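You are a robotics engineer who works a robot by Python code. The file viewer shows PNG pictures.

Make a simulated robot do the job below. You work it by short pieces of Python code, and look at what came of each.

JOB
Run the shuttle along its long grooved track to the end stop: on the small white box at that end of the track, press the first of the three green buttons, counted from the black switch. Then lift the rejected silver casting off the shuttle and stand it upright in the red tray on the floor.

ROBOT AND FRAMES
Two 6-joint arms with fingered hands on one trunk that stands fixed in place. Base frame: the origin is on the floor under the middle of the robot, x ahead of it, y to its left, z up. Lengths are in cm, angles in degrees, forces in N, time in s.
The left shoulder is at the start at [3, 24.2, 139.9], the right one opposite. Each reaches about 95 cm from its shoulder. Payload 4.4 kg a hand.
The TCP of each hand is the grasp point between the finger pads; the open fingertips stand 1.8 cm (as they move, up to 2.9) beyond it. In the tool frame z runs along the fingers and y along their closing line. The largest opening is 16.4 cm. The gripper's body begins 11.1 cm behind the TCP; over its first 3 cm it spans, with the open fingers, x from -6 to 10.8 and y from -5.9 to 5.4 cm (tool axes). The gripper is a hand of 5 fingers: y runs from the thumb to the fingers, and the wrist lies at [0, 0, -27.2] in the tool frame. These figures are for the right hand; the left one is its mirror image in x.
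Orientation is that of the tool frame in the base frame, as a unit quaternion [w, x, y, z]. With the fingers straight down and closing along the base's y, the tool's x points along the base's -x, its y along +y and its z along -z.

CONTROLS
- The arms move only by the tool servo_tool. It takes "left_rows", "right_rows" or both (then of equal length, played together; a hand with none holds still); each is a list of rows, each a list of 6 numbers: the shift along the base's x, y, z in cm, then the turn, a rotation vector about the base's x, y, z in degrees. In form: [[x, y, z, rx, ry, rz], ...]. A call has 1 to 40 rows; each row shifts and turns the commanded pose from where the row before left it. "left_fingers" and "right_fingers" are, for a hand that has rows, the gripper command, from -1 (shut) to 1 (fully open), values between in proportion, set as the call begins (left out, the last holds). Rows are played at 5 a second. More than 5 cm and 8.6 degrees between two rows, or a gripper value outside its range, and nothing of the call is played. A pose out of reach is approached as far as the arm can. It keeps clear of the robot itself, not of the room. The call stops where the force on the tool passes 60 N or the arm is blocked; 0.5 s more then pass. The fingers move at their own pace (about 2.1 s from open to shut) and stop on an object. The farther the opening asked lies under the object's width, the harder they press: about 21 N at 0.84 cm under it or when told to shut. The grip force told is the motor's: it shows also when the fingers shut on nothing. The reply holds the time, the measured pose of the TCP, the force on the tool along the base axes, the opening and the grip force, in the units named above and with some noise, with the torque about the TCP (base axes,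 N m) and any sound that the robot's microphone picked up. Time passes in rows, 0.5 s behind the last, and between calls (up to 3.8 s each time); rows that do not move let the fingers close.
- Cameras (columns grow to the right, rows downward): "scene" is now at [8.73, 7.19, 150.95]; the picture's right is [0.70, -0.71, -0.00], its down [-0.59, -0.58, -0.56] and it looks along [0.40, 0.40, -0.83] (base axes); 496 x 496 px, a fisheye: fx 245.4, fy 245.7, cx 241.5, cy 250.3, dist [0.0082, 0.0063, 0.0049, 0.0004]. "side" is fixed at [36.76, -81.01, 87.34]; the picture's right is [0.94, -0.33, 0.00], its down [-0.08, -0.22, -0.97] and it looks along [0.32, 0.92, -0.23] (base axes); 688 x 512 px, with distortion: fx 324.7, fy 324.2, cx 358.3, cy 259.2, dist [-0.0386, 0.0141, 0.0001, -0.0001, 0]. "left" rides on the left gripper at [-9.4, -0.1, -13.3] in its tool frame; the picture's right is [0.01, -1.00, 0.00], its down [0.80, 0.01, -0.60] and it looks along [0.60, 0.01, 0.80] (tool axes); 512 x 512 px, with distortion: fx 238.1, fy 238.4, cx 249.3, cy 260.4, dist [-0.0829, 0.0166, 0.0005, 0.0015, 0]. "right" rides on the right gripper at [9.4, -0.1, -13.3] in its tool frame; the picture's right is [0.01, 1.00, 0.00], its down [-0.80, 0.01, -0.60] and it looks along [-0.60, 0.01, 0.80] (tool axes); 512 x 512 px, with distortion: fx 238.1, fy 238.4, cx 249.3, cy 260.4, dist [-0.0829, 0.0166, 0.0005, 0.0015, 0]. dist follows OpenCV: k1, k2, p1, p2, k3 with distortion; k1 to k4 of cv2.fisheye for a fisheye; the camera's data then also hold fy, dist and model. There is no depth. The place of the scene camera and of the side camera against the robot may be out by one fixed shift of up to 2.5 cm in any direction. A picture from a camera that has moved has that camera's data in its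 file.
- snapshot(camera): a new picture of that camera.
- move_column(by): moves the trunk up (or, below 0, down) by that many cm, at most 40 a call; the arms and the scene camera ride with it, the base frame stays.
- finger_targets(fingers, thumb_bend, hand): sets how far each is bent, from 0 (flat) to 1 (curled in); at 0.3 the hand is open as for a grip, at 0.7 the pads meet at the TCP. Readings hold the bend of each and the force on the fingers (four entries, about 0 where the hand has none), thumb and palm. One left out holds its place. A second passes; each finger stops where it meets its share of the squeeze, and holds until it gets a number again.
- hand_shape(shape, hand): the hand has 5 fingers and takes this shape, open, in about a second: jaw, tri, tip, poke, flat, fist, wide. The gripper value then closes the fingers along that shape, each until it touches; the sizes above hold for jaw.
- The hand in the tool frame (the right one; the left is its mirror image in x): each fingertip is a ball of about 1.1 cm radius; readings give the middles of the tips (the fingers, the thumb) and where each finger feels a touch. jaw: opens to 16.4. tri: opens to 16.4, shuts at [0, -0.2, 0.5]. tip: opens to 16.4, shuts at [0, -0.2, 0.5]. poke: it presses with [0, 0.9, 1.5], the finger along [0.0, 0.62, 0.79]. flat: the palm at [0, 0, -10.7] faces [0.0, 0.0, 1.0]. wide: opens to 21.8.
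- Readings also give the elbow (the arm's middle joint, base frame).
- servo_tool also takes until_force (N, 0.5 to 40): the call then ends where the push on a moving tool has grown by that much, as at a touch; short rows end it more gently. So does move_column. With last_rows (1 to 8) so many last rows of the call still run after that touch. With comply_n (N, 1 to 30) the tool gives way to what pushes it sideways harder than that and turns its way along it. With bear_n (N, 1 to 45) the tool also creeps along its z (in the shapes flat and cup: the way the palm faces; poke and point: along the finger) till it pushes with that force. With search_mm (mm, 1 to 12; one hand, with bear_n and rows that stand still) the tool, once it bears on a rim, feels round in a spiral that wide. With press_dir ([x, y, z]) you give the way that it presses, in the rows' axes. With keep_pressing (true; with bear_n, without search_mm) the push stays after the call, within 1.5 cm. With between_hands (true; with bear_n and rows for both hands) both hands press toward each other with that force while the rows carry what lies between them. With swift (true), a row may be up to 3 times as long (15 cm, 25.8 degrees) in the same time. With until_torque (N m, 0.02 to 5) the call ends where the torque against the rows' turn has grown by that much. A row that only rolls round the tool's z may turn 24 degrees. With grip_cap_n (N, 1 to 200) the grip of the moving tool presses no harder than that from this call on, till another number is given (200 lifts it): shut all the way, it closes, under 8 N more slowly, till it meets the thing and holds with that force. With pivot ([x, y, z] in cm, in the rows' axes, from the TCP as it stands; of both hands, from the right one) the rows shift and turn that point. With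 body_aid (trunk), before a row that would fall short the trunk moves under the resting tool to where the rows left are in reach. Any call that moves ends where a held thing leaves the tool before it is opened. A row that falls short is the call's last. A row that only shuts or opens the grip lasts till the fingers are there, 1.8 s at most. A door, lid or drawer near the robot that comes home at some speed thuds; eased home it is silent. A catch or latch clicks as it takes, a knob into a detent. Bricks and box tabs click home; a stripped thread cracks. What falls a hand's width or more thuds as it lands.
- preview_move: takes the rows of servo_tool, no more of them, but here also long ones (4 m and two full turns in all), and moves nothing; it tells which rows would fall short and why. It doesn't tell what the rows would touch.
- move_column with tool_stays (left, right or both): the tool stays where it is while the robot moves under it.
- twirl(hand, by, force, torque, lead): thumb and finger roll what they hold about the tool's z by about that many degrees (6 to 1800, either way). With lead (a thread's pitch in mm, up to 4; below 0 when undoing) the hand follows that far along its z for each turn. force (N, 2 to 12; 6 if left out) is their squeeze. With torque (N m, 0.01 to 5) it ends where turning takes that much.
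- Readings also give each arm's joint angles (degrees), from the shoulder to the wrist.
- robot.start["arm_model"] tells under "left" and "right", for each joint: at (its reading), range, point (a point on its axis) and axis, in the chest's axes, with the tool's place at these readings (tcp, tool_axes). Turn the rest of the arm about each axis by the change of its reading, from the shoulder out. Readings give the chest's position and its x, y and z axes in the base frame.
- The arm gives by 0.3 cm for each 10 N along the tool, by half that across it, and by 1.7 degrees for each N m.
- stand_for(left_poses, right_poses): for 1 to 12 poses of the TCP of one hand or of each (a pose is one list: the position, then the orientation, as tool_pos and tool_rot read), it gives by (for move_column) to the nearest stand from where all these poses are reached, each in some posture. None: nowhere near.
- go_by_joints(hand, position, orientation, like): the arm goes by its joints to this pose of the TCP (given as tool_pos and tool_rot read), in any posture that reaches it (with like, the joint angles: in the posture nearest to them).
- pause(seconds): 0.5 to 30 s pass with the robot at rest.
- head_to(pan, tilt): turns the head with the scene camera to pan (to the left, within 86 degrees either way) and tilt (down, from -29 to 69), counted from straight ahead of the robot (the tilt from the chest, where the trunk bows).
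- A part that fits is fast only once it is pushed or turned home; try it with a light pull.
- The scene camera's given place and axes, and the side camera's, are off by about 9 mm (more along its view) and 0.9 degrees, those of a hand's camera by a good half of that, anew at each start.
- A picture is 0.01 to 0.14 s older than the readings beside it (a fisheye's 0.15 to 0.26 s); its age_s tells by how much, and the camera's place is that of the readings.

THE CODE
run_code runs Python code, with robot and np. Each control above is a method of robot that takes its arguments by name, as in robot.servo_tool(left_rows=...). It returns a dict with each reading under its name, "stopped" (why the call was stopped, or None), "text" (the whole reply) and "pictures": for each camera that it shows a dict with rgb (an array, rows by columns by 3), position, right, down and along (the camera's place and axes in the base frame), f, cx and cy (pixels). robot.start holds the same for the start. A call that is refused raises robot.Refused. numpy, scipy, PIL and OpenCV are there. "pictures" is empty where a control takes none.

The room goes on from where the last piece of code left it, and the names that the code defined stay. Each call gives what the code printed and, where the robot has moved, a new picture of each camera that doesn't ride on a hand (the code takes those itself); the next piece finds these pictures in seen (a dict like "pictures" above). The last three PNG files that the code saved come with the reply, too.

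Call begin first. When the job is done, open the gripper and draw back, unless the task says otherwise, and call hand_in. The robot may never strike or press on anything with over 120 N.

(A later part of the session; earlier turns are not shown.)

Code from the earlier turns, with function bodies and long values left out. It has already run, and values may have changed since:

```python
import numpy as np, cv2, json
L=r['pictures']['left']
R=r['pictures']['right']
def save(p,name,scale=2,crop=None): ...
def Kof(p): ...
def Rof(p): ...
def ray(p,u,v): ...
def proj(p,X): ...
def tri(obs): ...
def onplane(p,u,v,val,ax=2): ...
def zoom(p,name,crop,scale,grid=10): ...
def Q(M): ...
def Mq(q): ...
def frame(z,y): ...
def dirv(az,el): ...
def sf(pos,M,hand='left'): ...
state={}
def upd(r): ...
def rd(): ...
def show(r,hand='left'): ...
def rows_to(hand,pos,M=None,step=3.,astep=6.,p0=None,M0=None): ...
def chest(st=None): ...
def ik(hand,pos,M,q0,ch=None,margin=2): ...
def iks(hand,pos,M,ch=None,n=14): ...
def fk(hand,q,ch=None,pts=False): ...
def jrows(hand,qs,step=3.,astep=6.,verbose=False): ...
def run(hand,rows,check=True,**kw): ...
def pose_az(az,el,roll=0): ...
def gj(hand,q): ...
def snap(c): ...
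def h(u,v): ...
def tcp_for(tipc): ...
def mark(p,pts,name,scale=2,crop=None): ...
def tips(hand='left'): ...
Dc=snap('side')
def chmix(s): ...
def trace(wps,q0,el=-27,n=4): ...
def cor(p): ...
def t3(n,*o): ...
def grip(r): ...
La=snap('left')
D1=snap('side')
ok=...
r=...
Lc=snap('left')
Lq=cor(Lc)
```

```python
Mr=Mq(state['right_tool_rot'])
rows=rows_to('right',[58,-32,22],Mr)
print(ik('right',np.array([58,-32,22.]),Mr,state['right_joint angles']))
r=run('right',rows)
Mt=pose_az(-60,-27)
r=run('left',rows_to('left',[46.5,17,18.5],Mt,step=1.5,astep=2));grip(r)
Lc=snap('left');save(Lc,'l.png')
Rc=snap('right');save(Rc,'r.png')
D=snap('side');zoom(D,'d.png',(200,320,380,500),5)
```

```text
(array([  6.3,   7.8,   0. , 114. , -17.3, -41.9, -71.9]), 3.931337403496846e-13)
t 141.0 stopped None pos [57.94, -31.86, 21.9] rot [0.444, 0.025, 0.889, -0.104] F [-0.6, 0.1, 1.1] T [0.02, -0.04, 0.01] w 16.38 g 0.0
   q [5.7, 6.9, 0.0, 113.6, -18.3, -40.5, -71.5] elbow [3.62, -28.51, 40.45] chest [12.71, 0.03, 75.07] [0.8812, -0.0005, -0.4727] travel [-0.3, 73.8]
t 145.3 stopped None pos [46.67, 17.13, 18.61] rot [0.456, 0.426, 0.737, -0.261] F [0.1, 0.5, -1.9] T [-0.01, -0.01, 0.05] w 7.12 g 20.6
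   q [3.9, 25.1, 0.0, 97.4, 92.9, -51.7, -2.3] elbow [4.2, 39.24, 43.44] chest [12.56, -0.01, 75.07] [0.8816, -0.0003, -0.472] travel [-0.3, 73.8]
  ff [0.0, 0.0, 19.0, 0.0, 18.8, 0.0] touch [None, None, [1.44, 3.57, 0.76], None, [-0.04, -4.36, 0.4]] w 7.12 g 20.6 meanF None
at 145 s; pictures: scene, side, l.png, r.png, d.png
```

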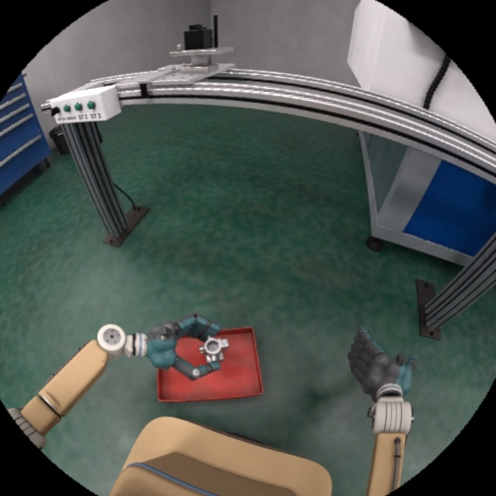

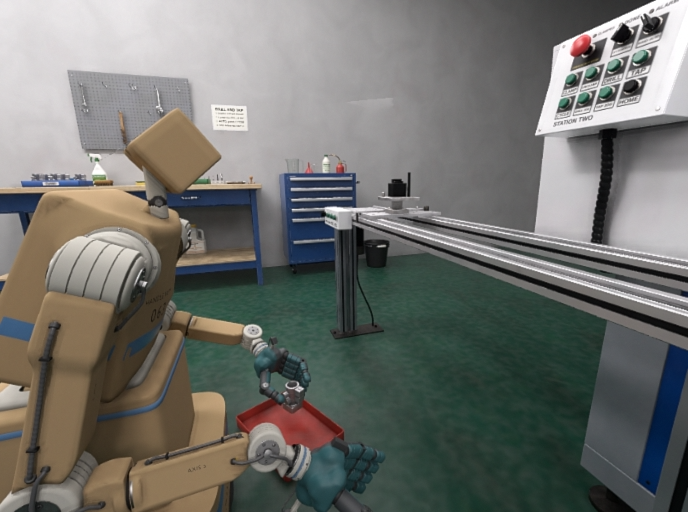

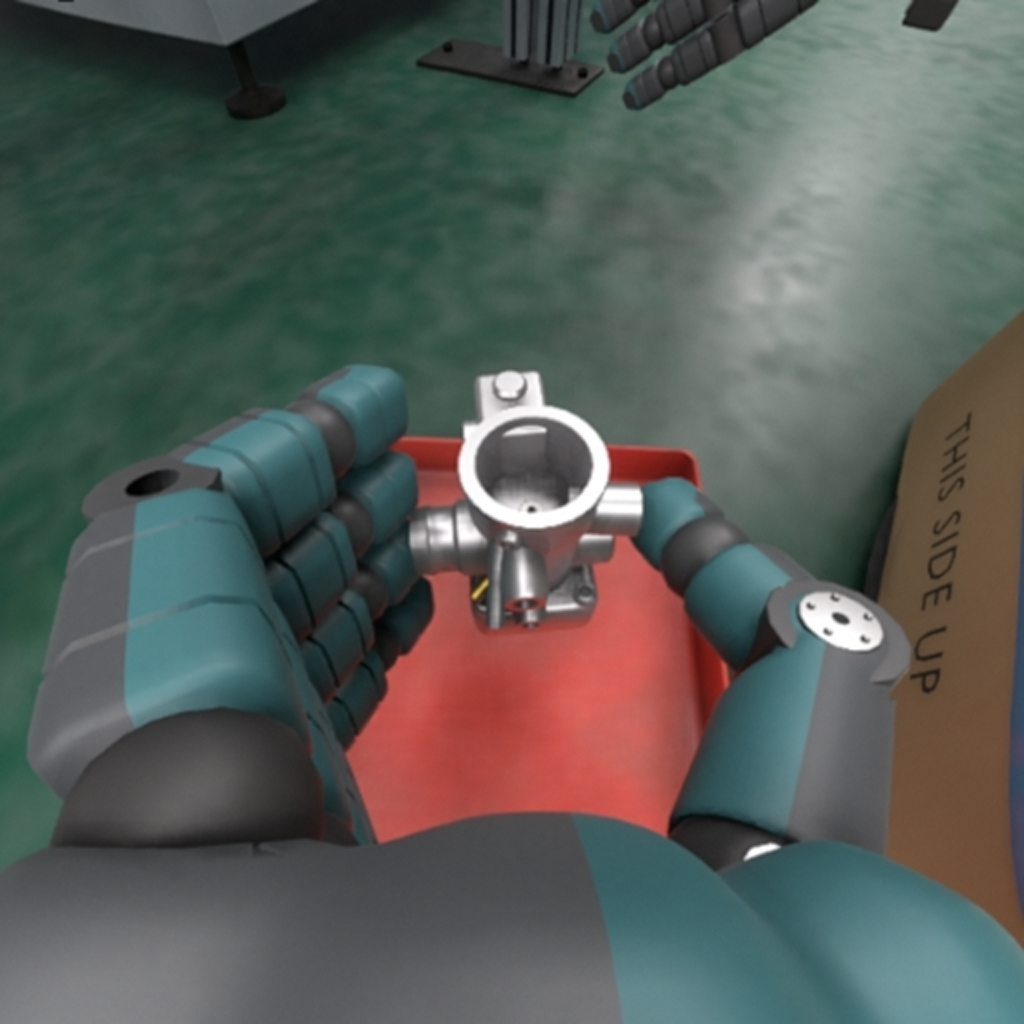

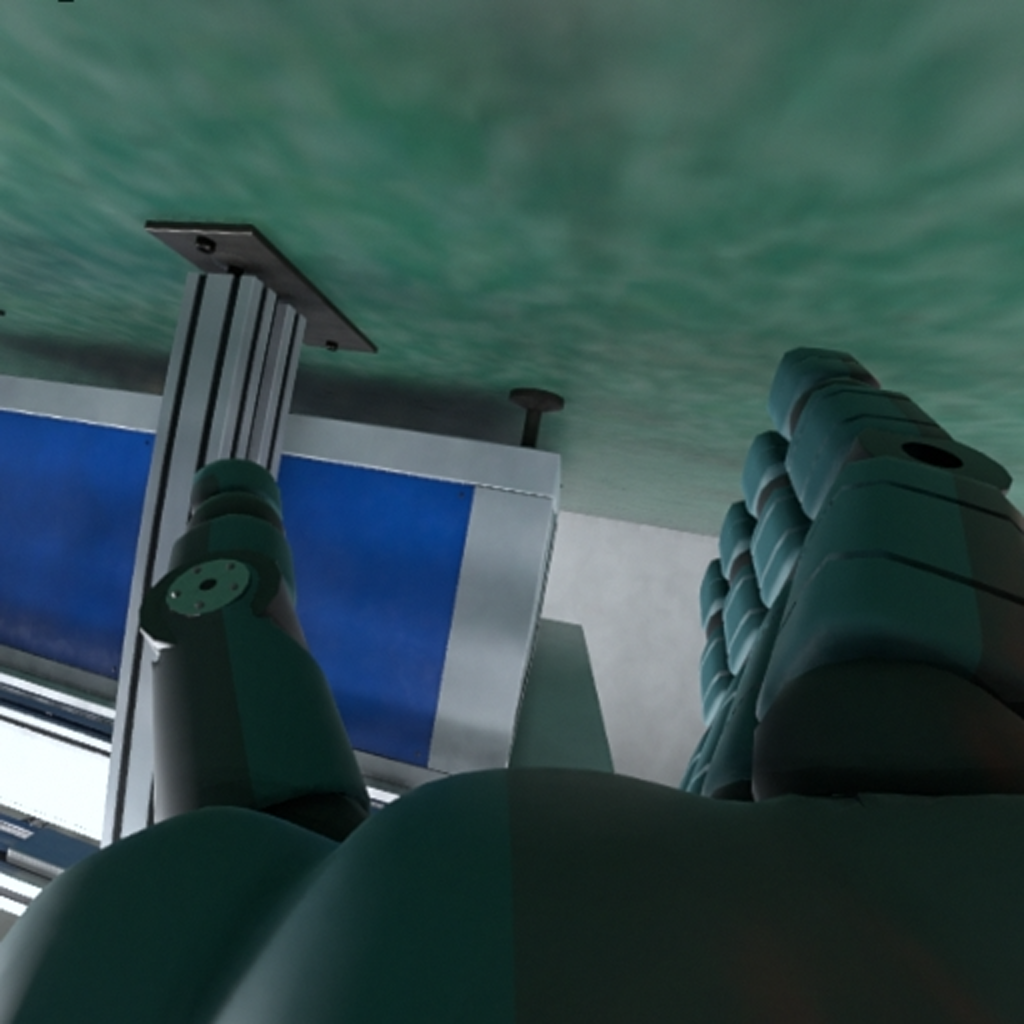

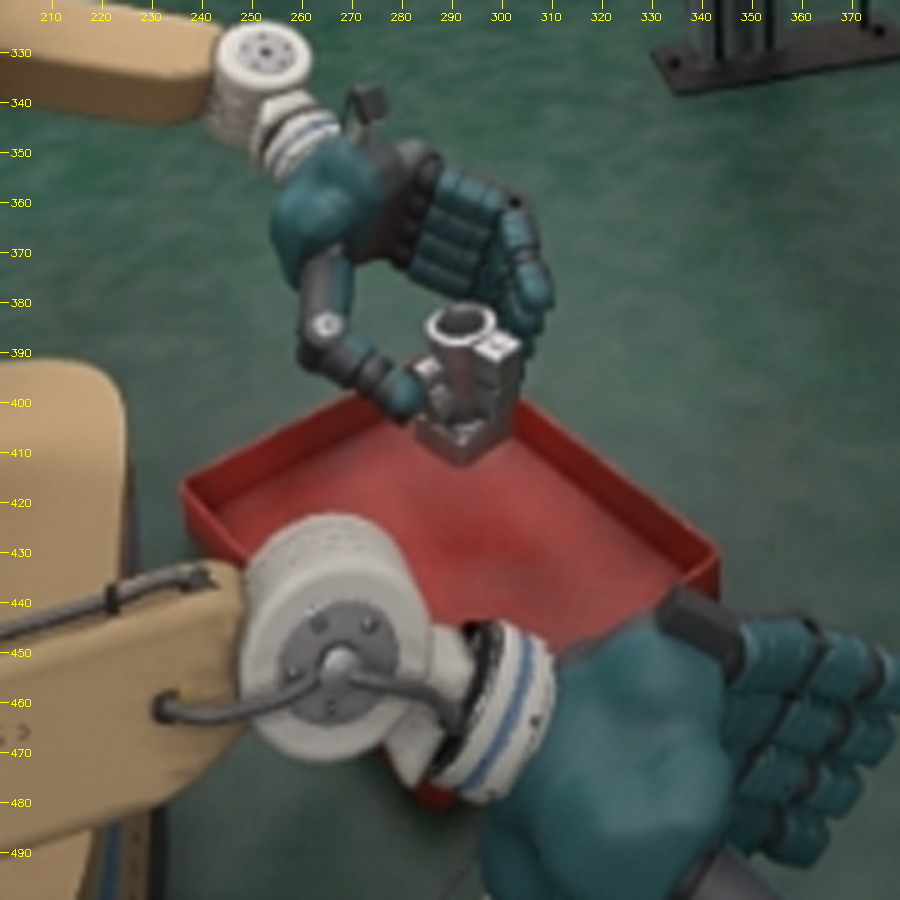

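```python
Lq=cor(Lc)
c1=onplane(Lq,*h(695,455),4.5);c2=onplane(Lq,*h(727,680),4.5);print(c1,c2)
Mt=pose_az(-62,-27)
T=np.array([45.0,16.5,6.6])
lat=Mt[:,1];print('thumb-side wall at',(c1-T)@lat,(c2-T)@lat,' finger-side wall',(np.array([61.6,9.6,4.5])-T)@lat,(np.array([47.5,40,4.5])-T)@lat)
r=run('left',rows_to('left',T+[0,0,7],Mt,step=1,astep=1));grip(r)
r=run('left',rows_to('left',T+[0,0,2.2],Mt,step=.5),until_force=3);grip(r)
Lc=snap('left');save(Lc,'l.png')
S=snap('scene');zoom(S,'s.png',(110,290,290,420),6)
```

```text
[40.84 -0.21  4.5 ] [33.88 13.87  4.5 ]
thumb-side wall at -11.51793180044537 -11.053087442718159  finger-side wall 11.417576258235542 13.239950707615753
t 147.0 stopped None pos [45.04, 16.35, 13.41] rot [0.445, 0.443, 0.731, -0.268] F [-0.1, -0.5, -2.2] T [-0.02, -0.04, -0.01] w 7.12 g 21.0
   q [6.1, 21.6, 0.0, 87.6, 94.0, -54.5, -12.1] elbow [5.2, 36.75, 42.56] chest [12.56, -0.02, 75.07] [0.8816, -0.0003, -0.4719] travel [-0.3, 73.8]
  ff [0.1, 0.0, 18.9, 0.0, 18.8, 0.1] touch [None, None, [1.45, 3.67, 0.7], None, [-0.06, -4.37, 0.41]] w 7.12 g 21.0 meanF None
t 149.4 stopped None pos [44.97, 16.53, 8.96] rot [0.45, 0.438, 0.73, -0.269] F [0.2, 0.2, -1.9] T [0.02, -0.05, 0.03] w 7.12 g 21.3
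   q [10.1, 19.6, 0.0, 75.3, 98.7, -55.2, -22.4] elbow [7.18, 35.78, 41.28] chest [12.57, -0.02, 75.07] [0.8816, -0.0002, -0.4721] travel [-0.3, 73.8]
  ff [0.0, 0.1, 18.9, 0.0, 18.7, 0.0] touch [None, None, [1.46, 3.69, 0.68], None, [0.04, -4.27, 0.42]] w 7.12 g 21.3 meanF None
at 149 s; pictures: scene, side, l.png, s.png
```

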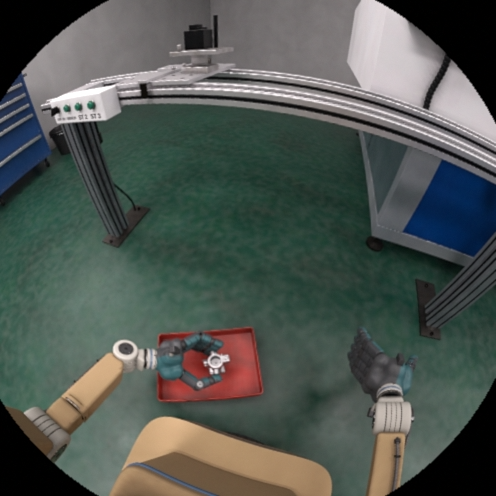

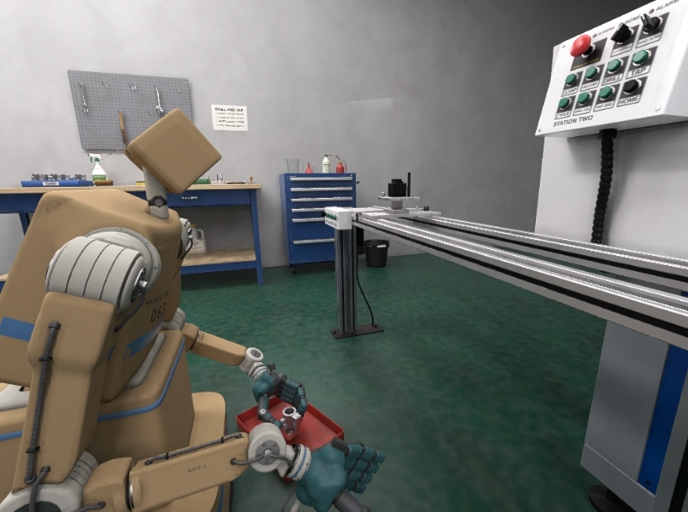

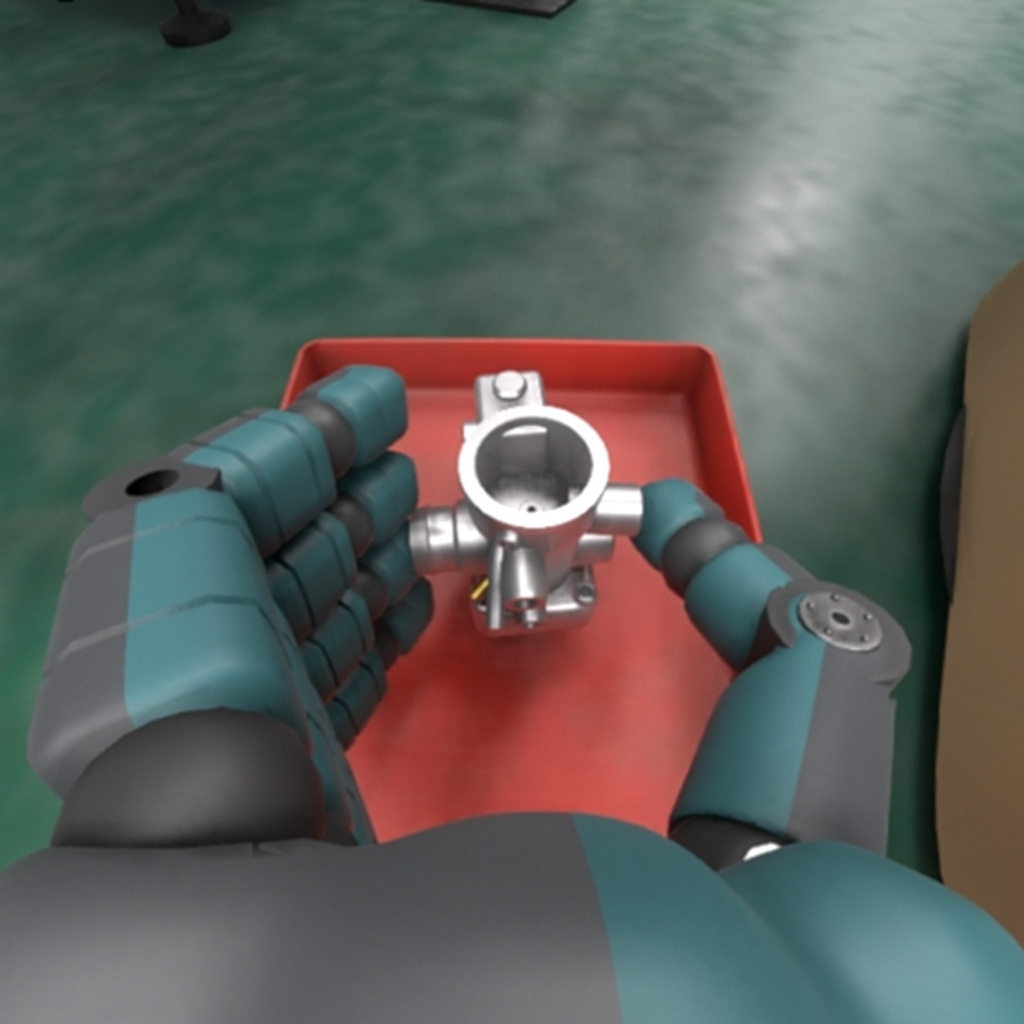

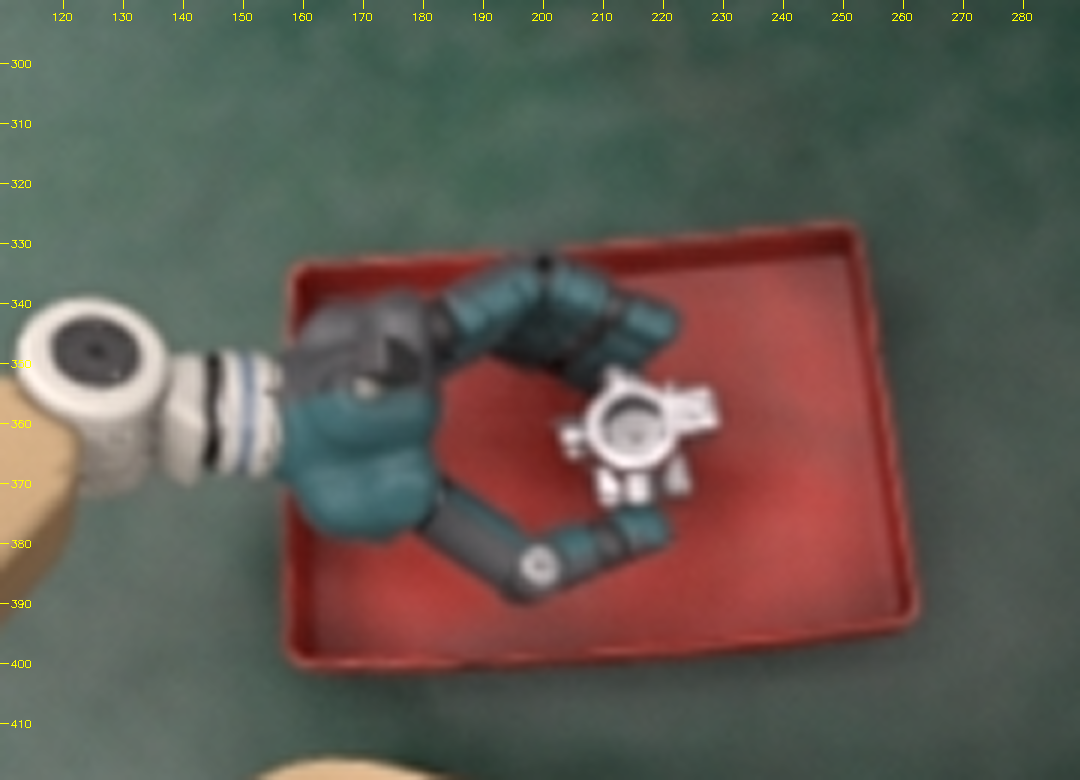

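```python
r=run('left',[[0,0,-.12,0,0,0]]*30,until_force=3);grip(r)
r=upd(robot.pause(seconds=1));show(r);grip(r);print(tips().round(2))
Lc2=snap('left')
save(np.hstack([La['rgb'][150:350,160:360],Lc2['rgb'][150:350,160:360]]),'l.png',3)
```

```text
t 154.8 stopped stopped in row 25 (left hand): the force on the tool changed by as much as was asked; the commanded pose now lies on the row's line, as far along as the tool got pos [44.98, 16.64, 6.37] rot [0.45, 0.438, 0.73, -0.269] F [-0.1, -0.8, -0.4] T [0.01, -0.07, 0.04] w 7.12 g 20.6
   q [13.0, 18.6, 0.0, 67.6, 101.0, -55.8, -28.2] elbow [9.11, 35.23, 40.74] chest [12.56, -0.03, 75.07] [0.8816, -0.0002, -0.472] travel [-0.4, 73.8]
  ff [0.0, 0.1, 18.9, 0.0, 19.0, 0.1] touch [None, None, [1.35, 3.54, 0.73], None, [0.03, -4.25, 0.43]] w 7.12 g 20.6 meanF None
t 155.8 stopped None pos [44.98, 16.65, 6.37] rot [0.45, 0.438, 0.73, -0.269] F [-0.1, 0.4, -0.6] T [-0.02, -0.02, 0.0] w 7.12 g 21.1
   q [13.0, 18.6, 0.0, 67.5, 101.0, -55.8, -28.2] elbow [9.31, 34.99, 40.98] chest [12.56, -0.03, 75.07] [0.8816, -0.0002, -0.472] travel [-0.4, 73.8]
  ff [0.0, 0.0, 18.8, 0.0, 18.9, 0.0] touch [None, None, [1.45, 3.59, 0.72], None, [-0.04, -4.34, 0.39]] w 7.12 g 21.1 meanF [-0.62, 0.05, -1.01]
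[[49.97 16.53  9.87]
 [49.37 17.6   7.26]
 [48.88 18.84  4.75]
 [48.21 19.88  2.22]
 [40.33 13.85  6.24]]
at 156 s; pictures: scene, side, l.png
```

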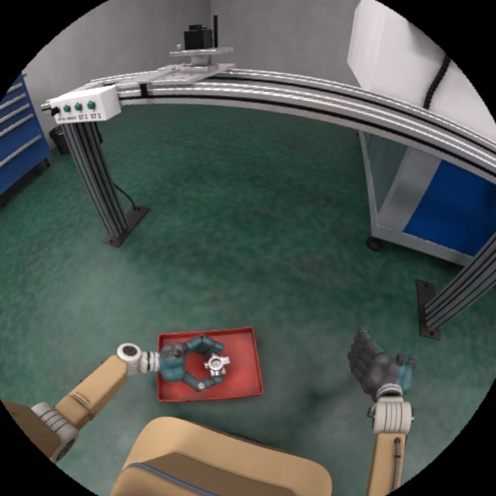

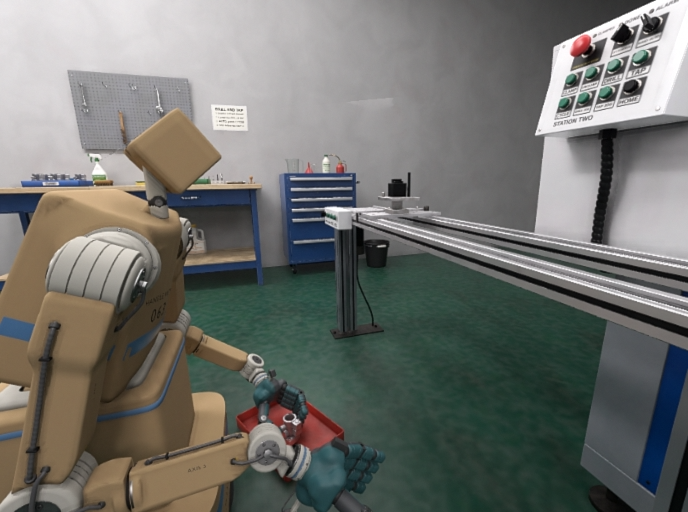

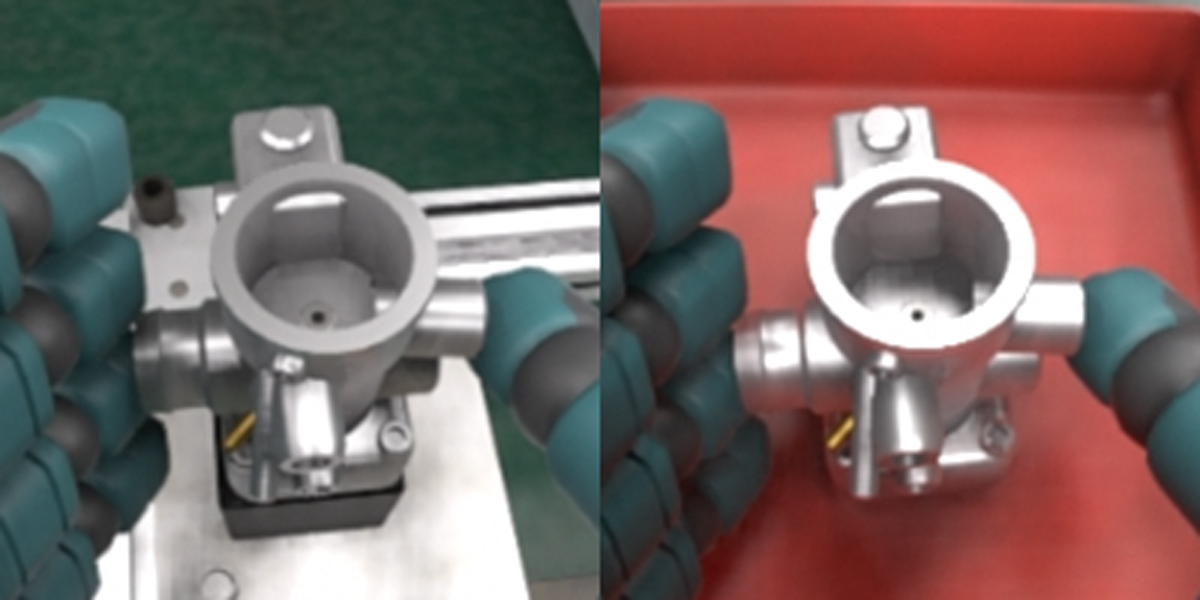

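```python
r=upd(robot.servo_tool(left_rows=[[0,0,-.03,0,0,0]]*2+[[0]*6]*4,left_fingers=-1,grip_cap_n=6));show(r);grip(r)
r=upd(robot.servo_tool(left_rows=[[0]*6]*5,left_fingers=0.05));show(r);grip(r)
r=upd(robot.servo_tool(left_rows=[[0]*6]*5,left_fingers=0.35));show(r);grip(r)
Lc3=snap('left')
save(np.hstack([Lc2['rgb'][150:350,140:380],Lc3['rgb'][150:350,140:380]]),'l.png',2.5)
```

```text
t 157.3 stopped None pos [44.93, 16.65, 6.34] rot [0.45, 0.438, 0.731, -0.269] F [0.2, 0.0, -0.9] T [-0.01, -0.04, 0.03] w 7.22 g 6.6
   q [12.9, 18.6, 0.0, 67.5, 101.0, -55.7, -28.3] elbow [9.08, 34.78, 40.7] chest [12.56, -0.03, 75.07] [0.8816, -0.0002, -0.472] travel [-0.4, 73.8]
  ff [0.0, 0.0, 6.7, 0.0, 6.2, 0.0] touch [None, None, [1.49, 3.43, 0.74], None, [-0.02, -4.34, 0.38]] w 7.22 g 6.6 meanF [0.33, 0.56, -0.37]
t 159.3 stopped None pos [45.04, 16.44, 6.26] rot [0.45, 0.438, 0.731, -0.269] F [-0.1, 0.2, -0.4] T [-0.02, 0.01, 0.02] w 8.75 g 0.1
   q [13.1, 18.6, 0.0, 67.3, 101.1, -55.8, -28.4] elbow [9.08, 34.78, 40.7] chest [12.56, -0.03, 75.08] [0.8816, -0.0002, -0.4719] travel [-0.4, 73.8]
  ff [0.0, 0.0, 0.1, 0.0, 0.2, 0.1] touch None w 8.75 g 0.1 meanF [-0.01, 0.07, -0.33]
t 160.9 stopped None pos [45.05, 16.45, 6.27] rot [0.45, 0.438, 0.731, -0.269] F [-0.1, -0.9, 0.5] T [0.02, 0.01, 0.01] w 11.09 g 0.1
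   q [13.1, 18.6, 0.0, 67.3, 101.1, -55.8, -28.4] elbow [9.18, 35.01, 40.64] chest [12.56, -0.03, 75.08] [0.8816, -0.0002, -0.4719] travel [-0.4, 73.8]
  ff [0.0, 0.1, 0.0, 0.1, 0.0, 0.0] touch None w 11.09 g 0.1 meanF [-0.07, 0.08, -0.14]
at 161 s; pictures: scene, side, l.png
```

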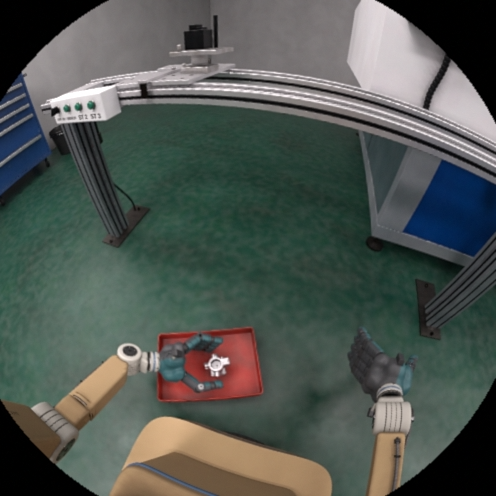

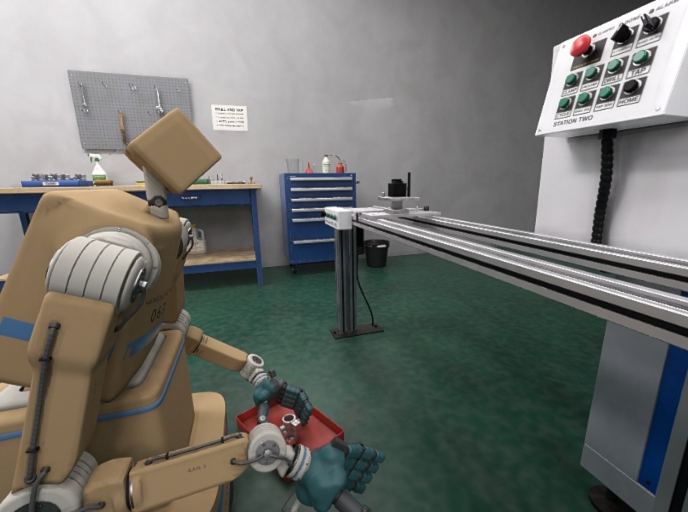

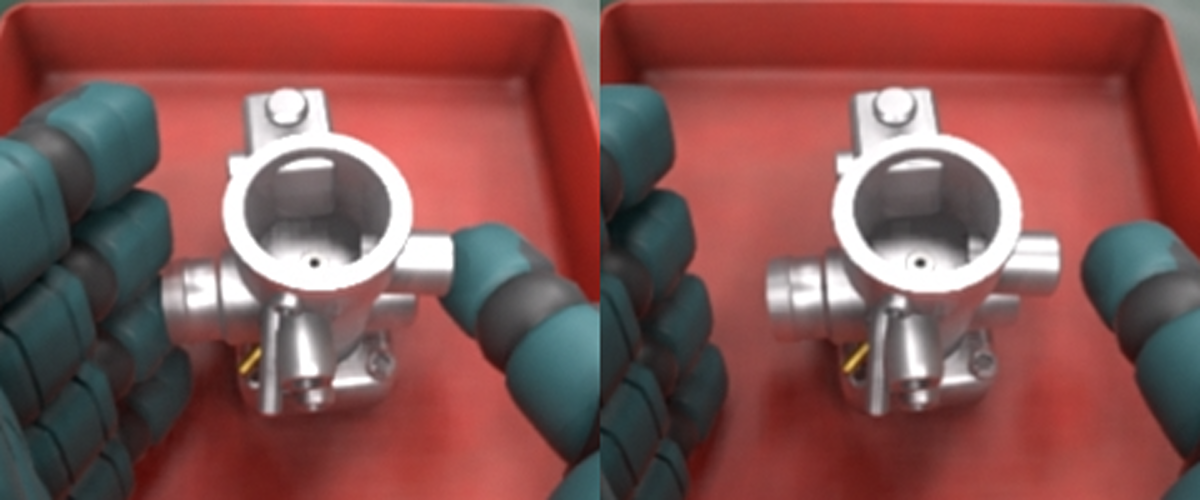

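```python
p=np.array(state['left_tool_pos'])-0.5*Mt[:,1]+[0,0,.5]
r=run('left',rows_to('left',p,Mt,step=.3)+rows_to('left',p+[0,0,14],None,p0=p,step=.8),until_force=3);grip(r)
if not r['stopped']:
    r=run('left',rows_to('left',[50,24,30],pose_az(-50,-27),step=1.5,astep=2),left_fingers=1,grip_cap_n=200)
Le=snap('left');save(Le,'l.png')
S=snap('scene');zoom(S,'s.png',(130,300,290,420),6)
D=snap('side');zoom(D,'d.png',(220,370,360,490),7)
```

```text
t 167.5 stopped None pos [44.5, 16.23, 20.77] rot [0.449, 0.437, 0.731, -0.268] F [0.0, -0.2, 0.3] T [0.03, 0.01, -0.01] w 11.09 g 0.2
   q [0.6, 25.9, 0.0, 103.4, 91.3, -52.7, 0.7] elbow [2.18, 39.59, 44.71] chest [12.53, -0.02, 75.08] [0.8818, -0.0003, -0.4716] travel [-0.4, 73.8]
  ff [0.1, 0.1, 0.1, 0.0, 0.0, 0.0] touch None w 11.09 g 0.2 meanF None
t 169.7 stopped None pos [50.07, 24.04, 29.97] rot [0.471, 0.364, 0.772, -0.222] F [-0.4, -0.5, 0.8] T [0.03, -0.01, -0.03] w 16.38 g 0.0
   q [-2.7, 46.8, 0.0, 114.7, 100.2, -34.1, 18.5] elbow [3.94, 49.99, 52.32] chest [12.55, 0.03, 75.08] [0.8817, -0.0006, -0.4718] travel [-0.4, 73.8]
at 170 s; pictures: scene, side, l.png, s.png, d.png
```

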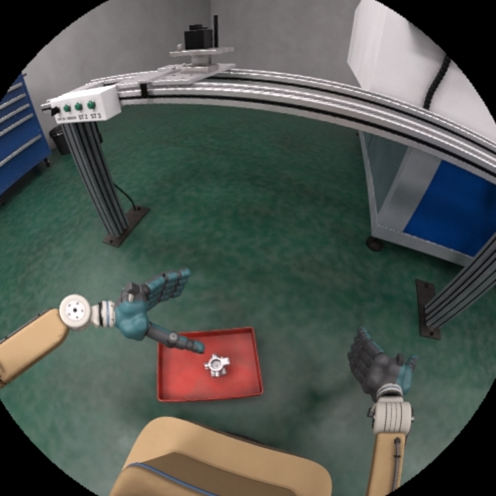

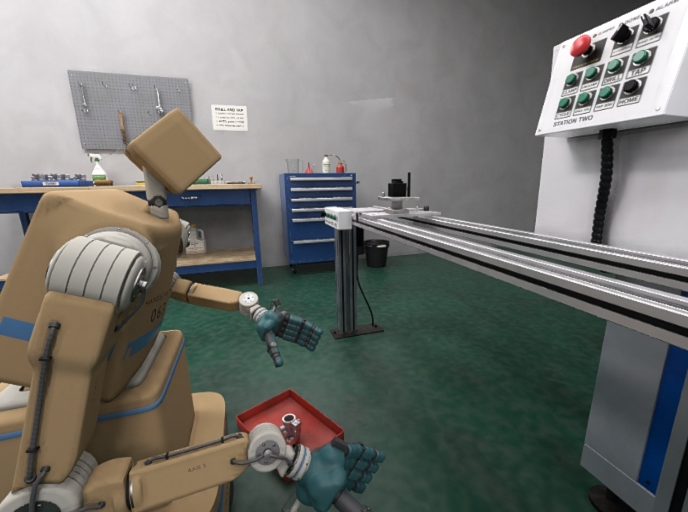

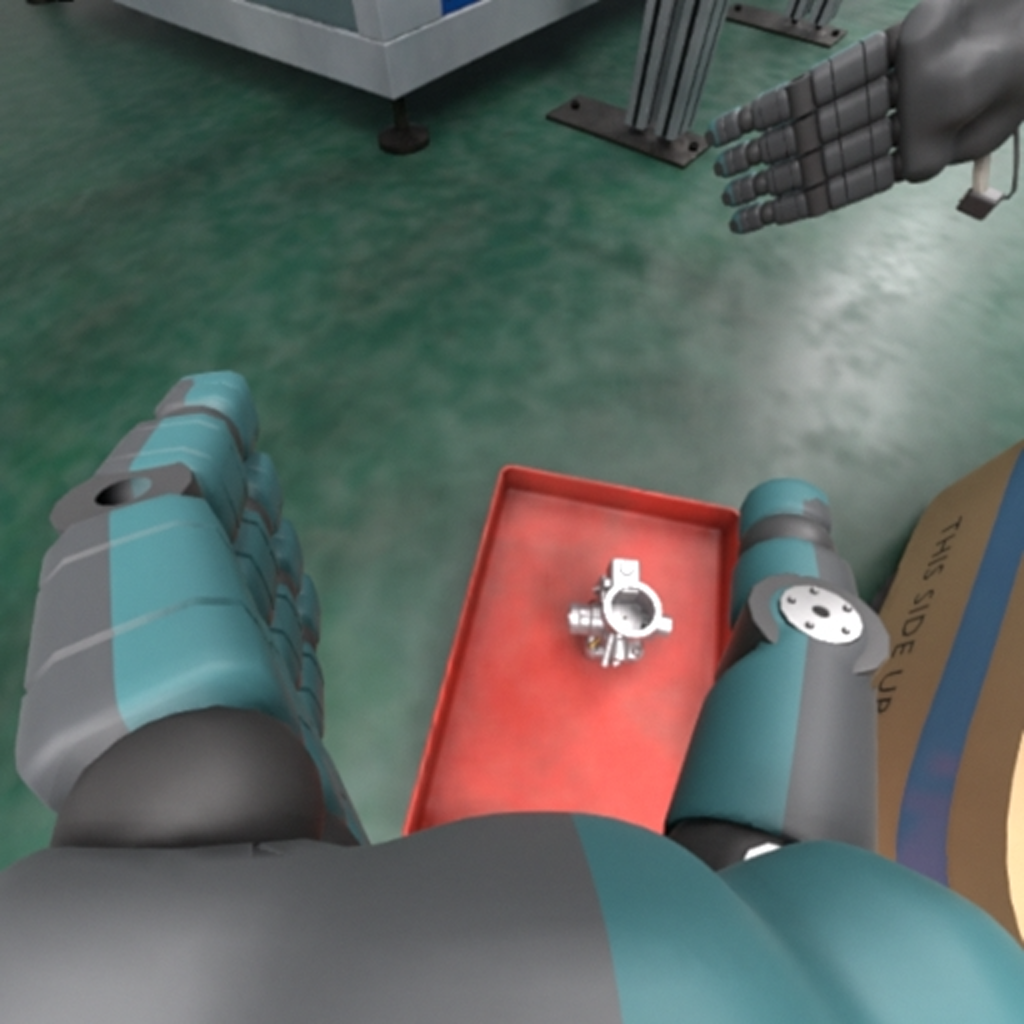

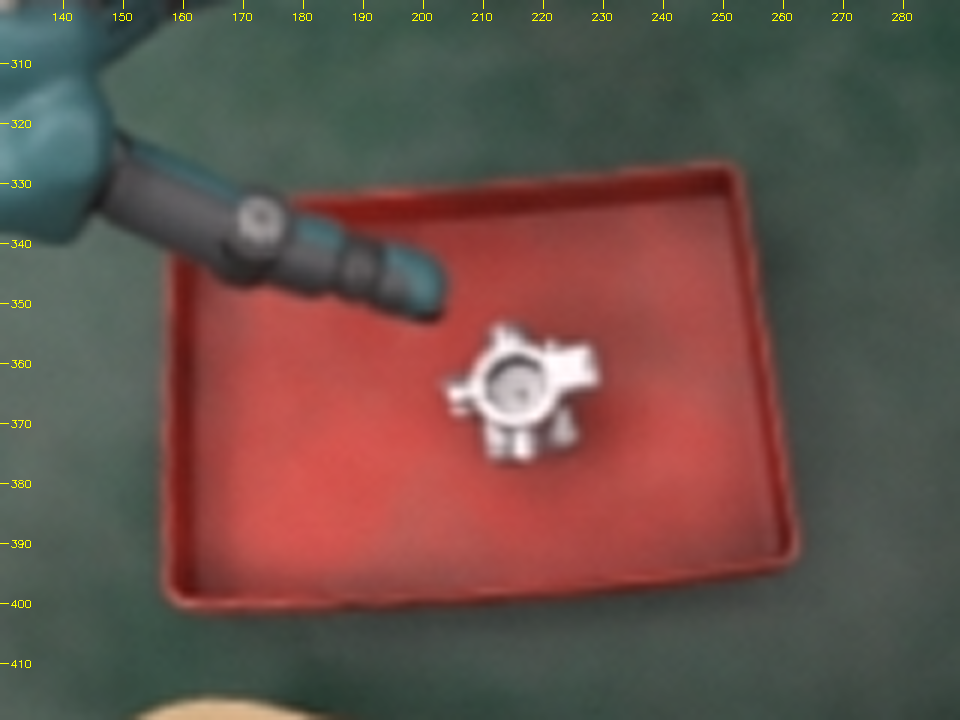

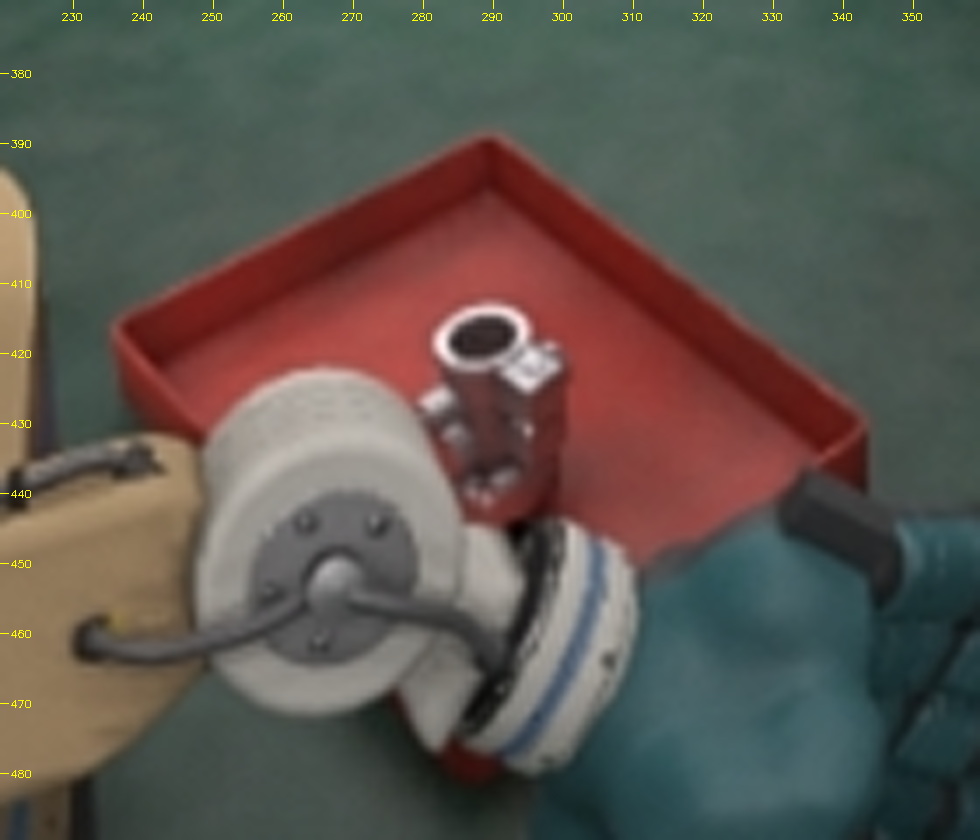

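```python
r=upd(robot.move_column(by=18));show(r);show(r,'right')
r=upd(robot.pause(seconds=2))
Lf=snap('left');S=snap('scene');D=snap('side')
save(Lf,'l.png')
save(np.hstack([Dc['rgb'][140:250,310:450],D['rgb'][140:250,310:450]]),'d.png',4)
print(tri([(cor(Lc3),(928-600)/2.5+140,213/2.5+150),(cor(Le),*h(632,608))]))
```

```text
t 172.4 stopped None pos [50.26, 24.05, 48.03] rot [0.471, 0.362, 0.773, -0.223] F [0.2, -0.3, 0.6] T [0.02, 0.03, 0.01] w 16.38 g 0.1
   q [-3.9, 38.0, 0.0, 107.0, 91.2, -45.7, 23.7] elbow [1.97, 45.87, 65.25] chest [6.54, 0.1, 93.0] [0.9721, -0.0003, -0.2348] travel [-18.4, 55.8]
t 172.4 stopped None pos [57.96, -31.83, 39.87] rot [0.442, 0.023, 0.89, -0.104] F [-0.9, -0.3, 0.5] T [0.03, 0.0, 0.02] w 16.38 g 0.0
   q [1.2, 4.3, 0.0, 105.1, -15.8, -41.4, -76.8] elbow [3.51, -27.01, 57.38] chest [6.54, 0.1, 93.0] [0.9721, -0.0003, -0.2348] travel [-18.4, 55.8]
(array([44.32, 15.63,  8.31]), [0.05, 0.05])
at 174 s; pictures: scene, side, l.png, d.png
```

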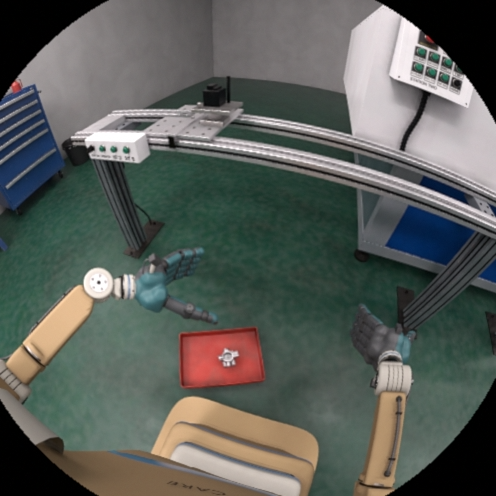

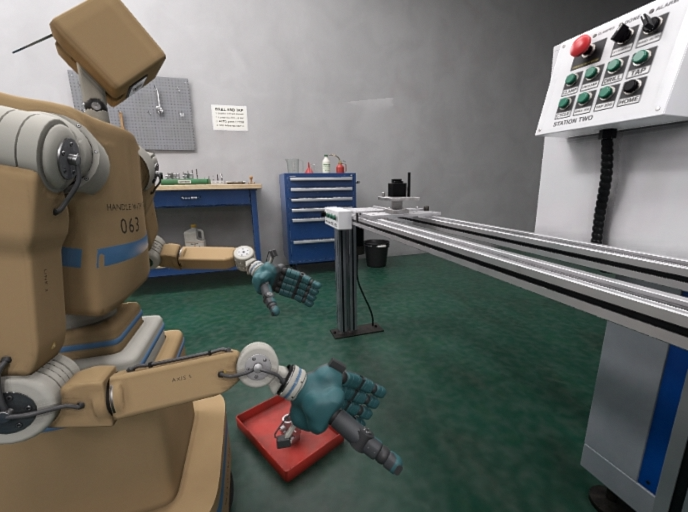

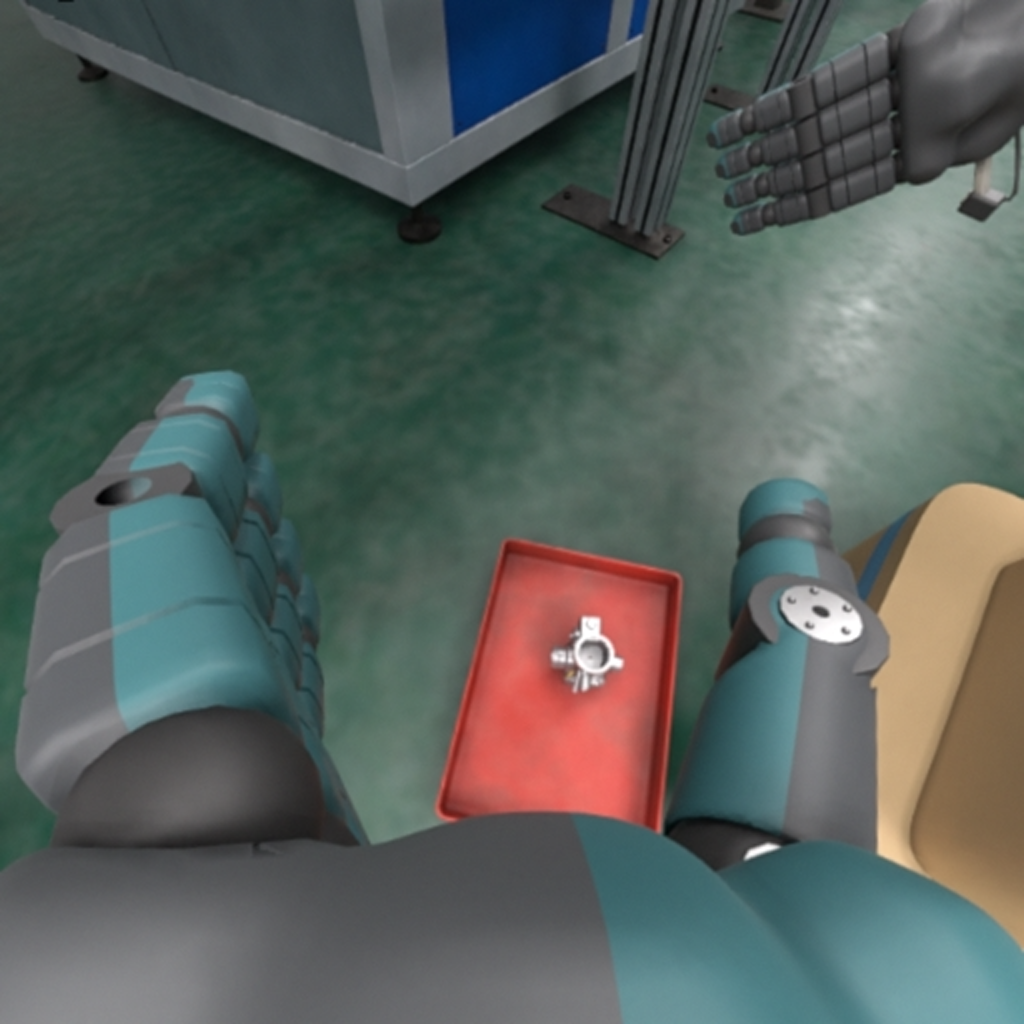

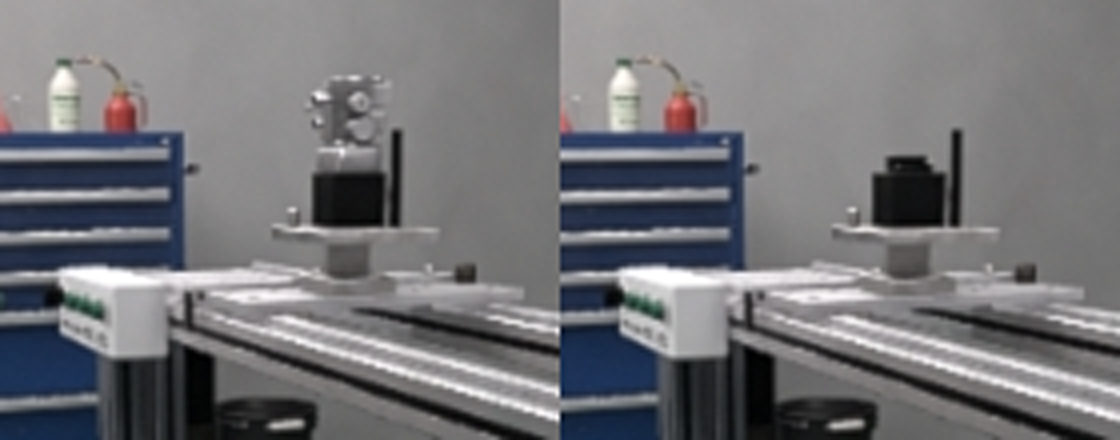

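Request:
hand_in()

```text
Handed in.
```

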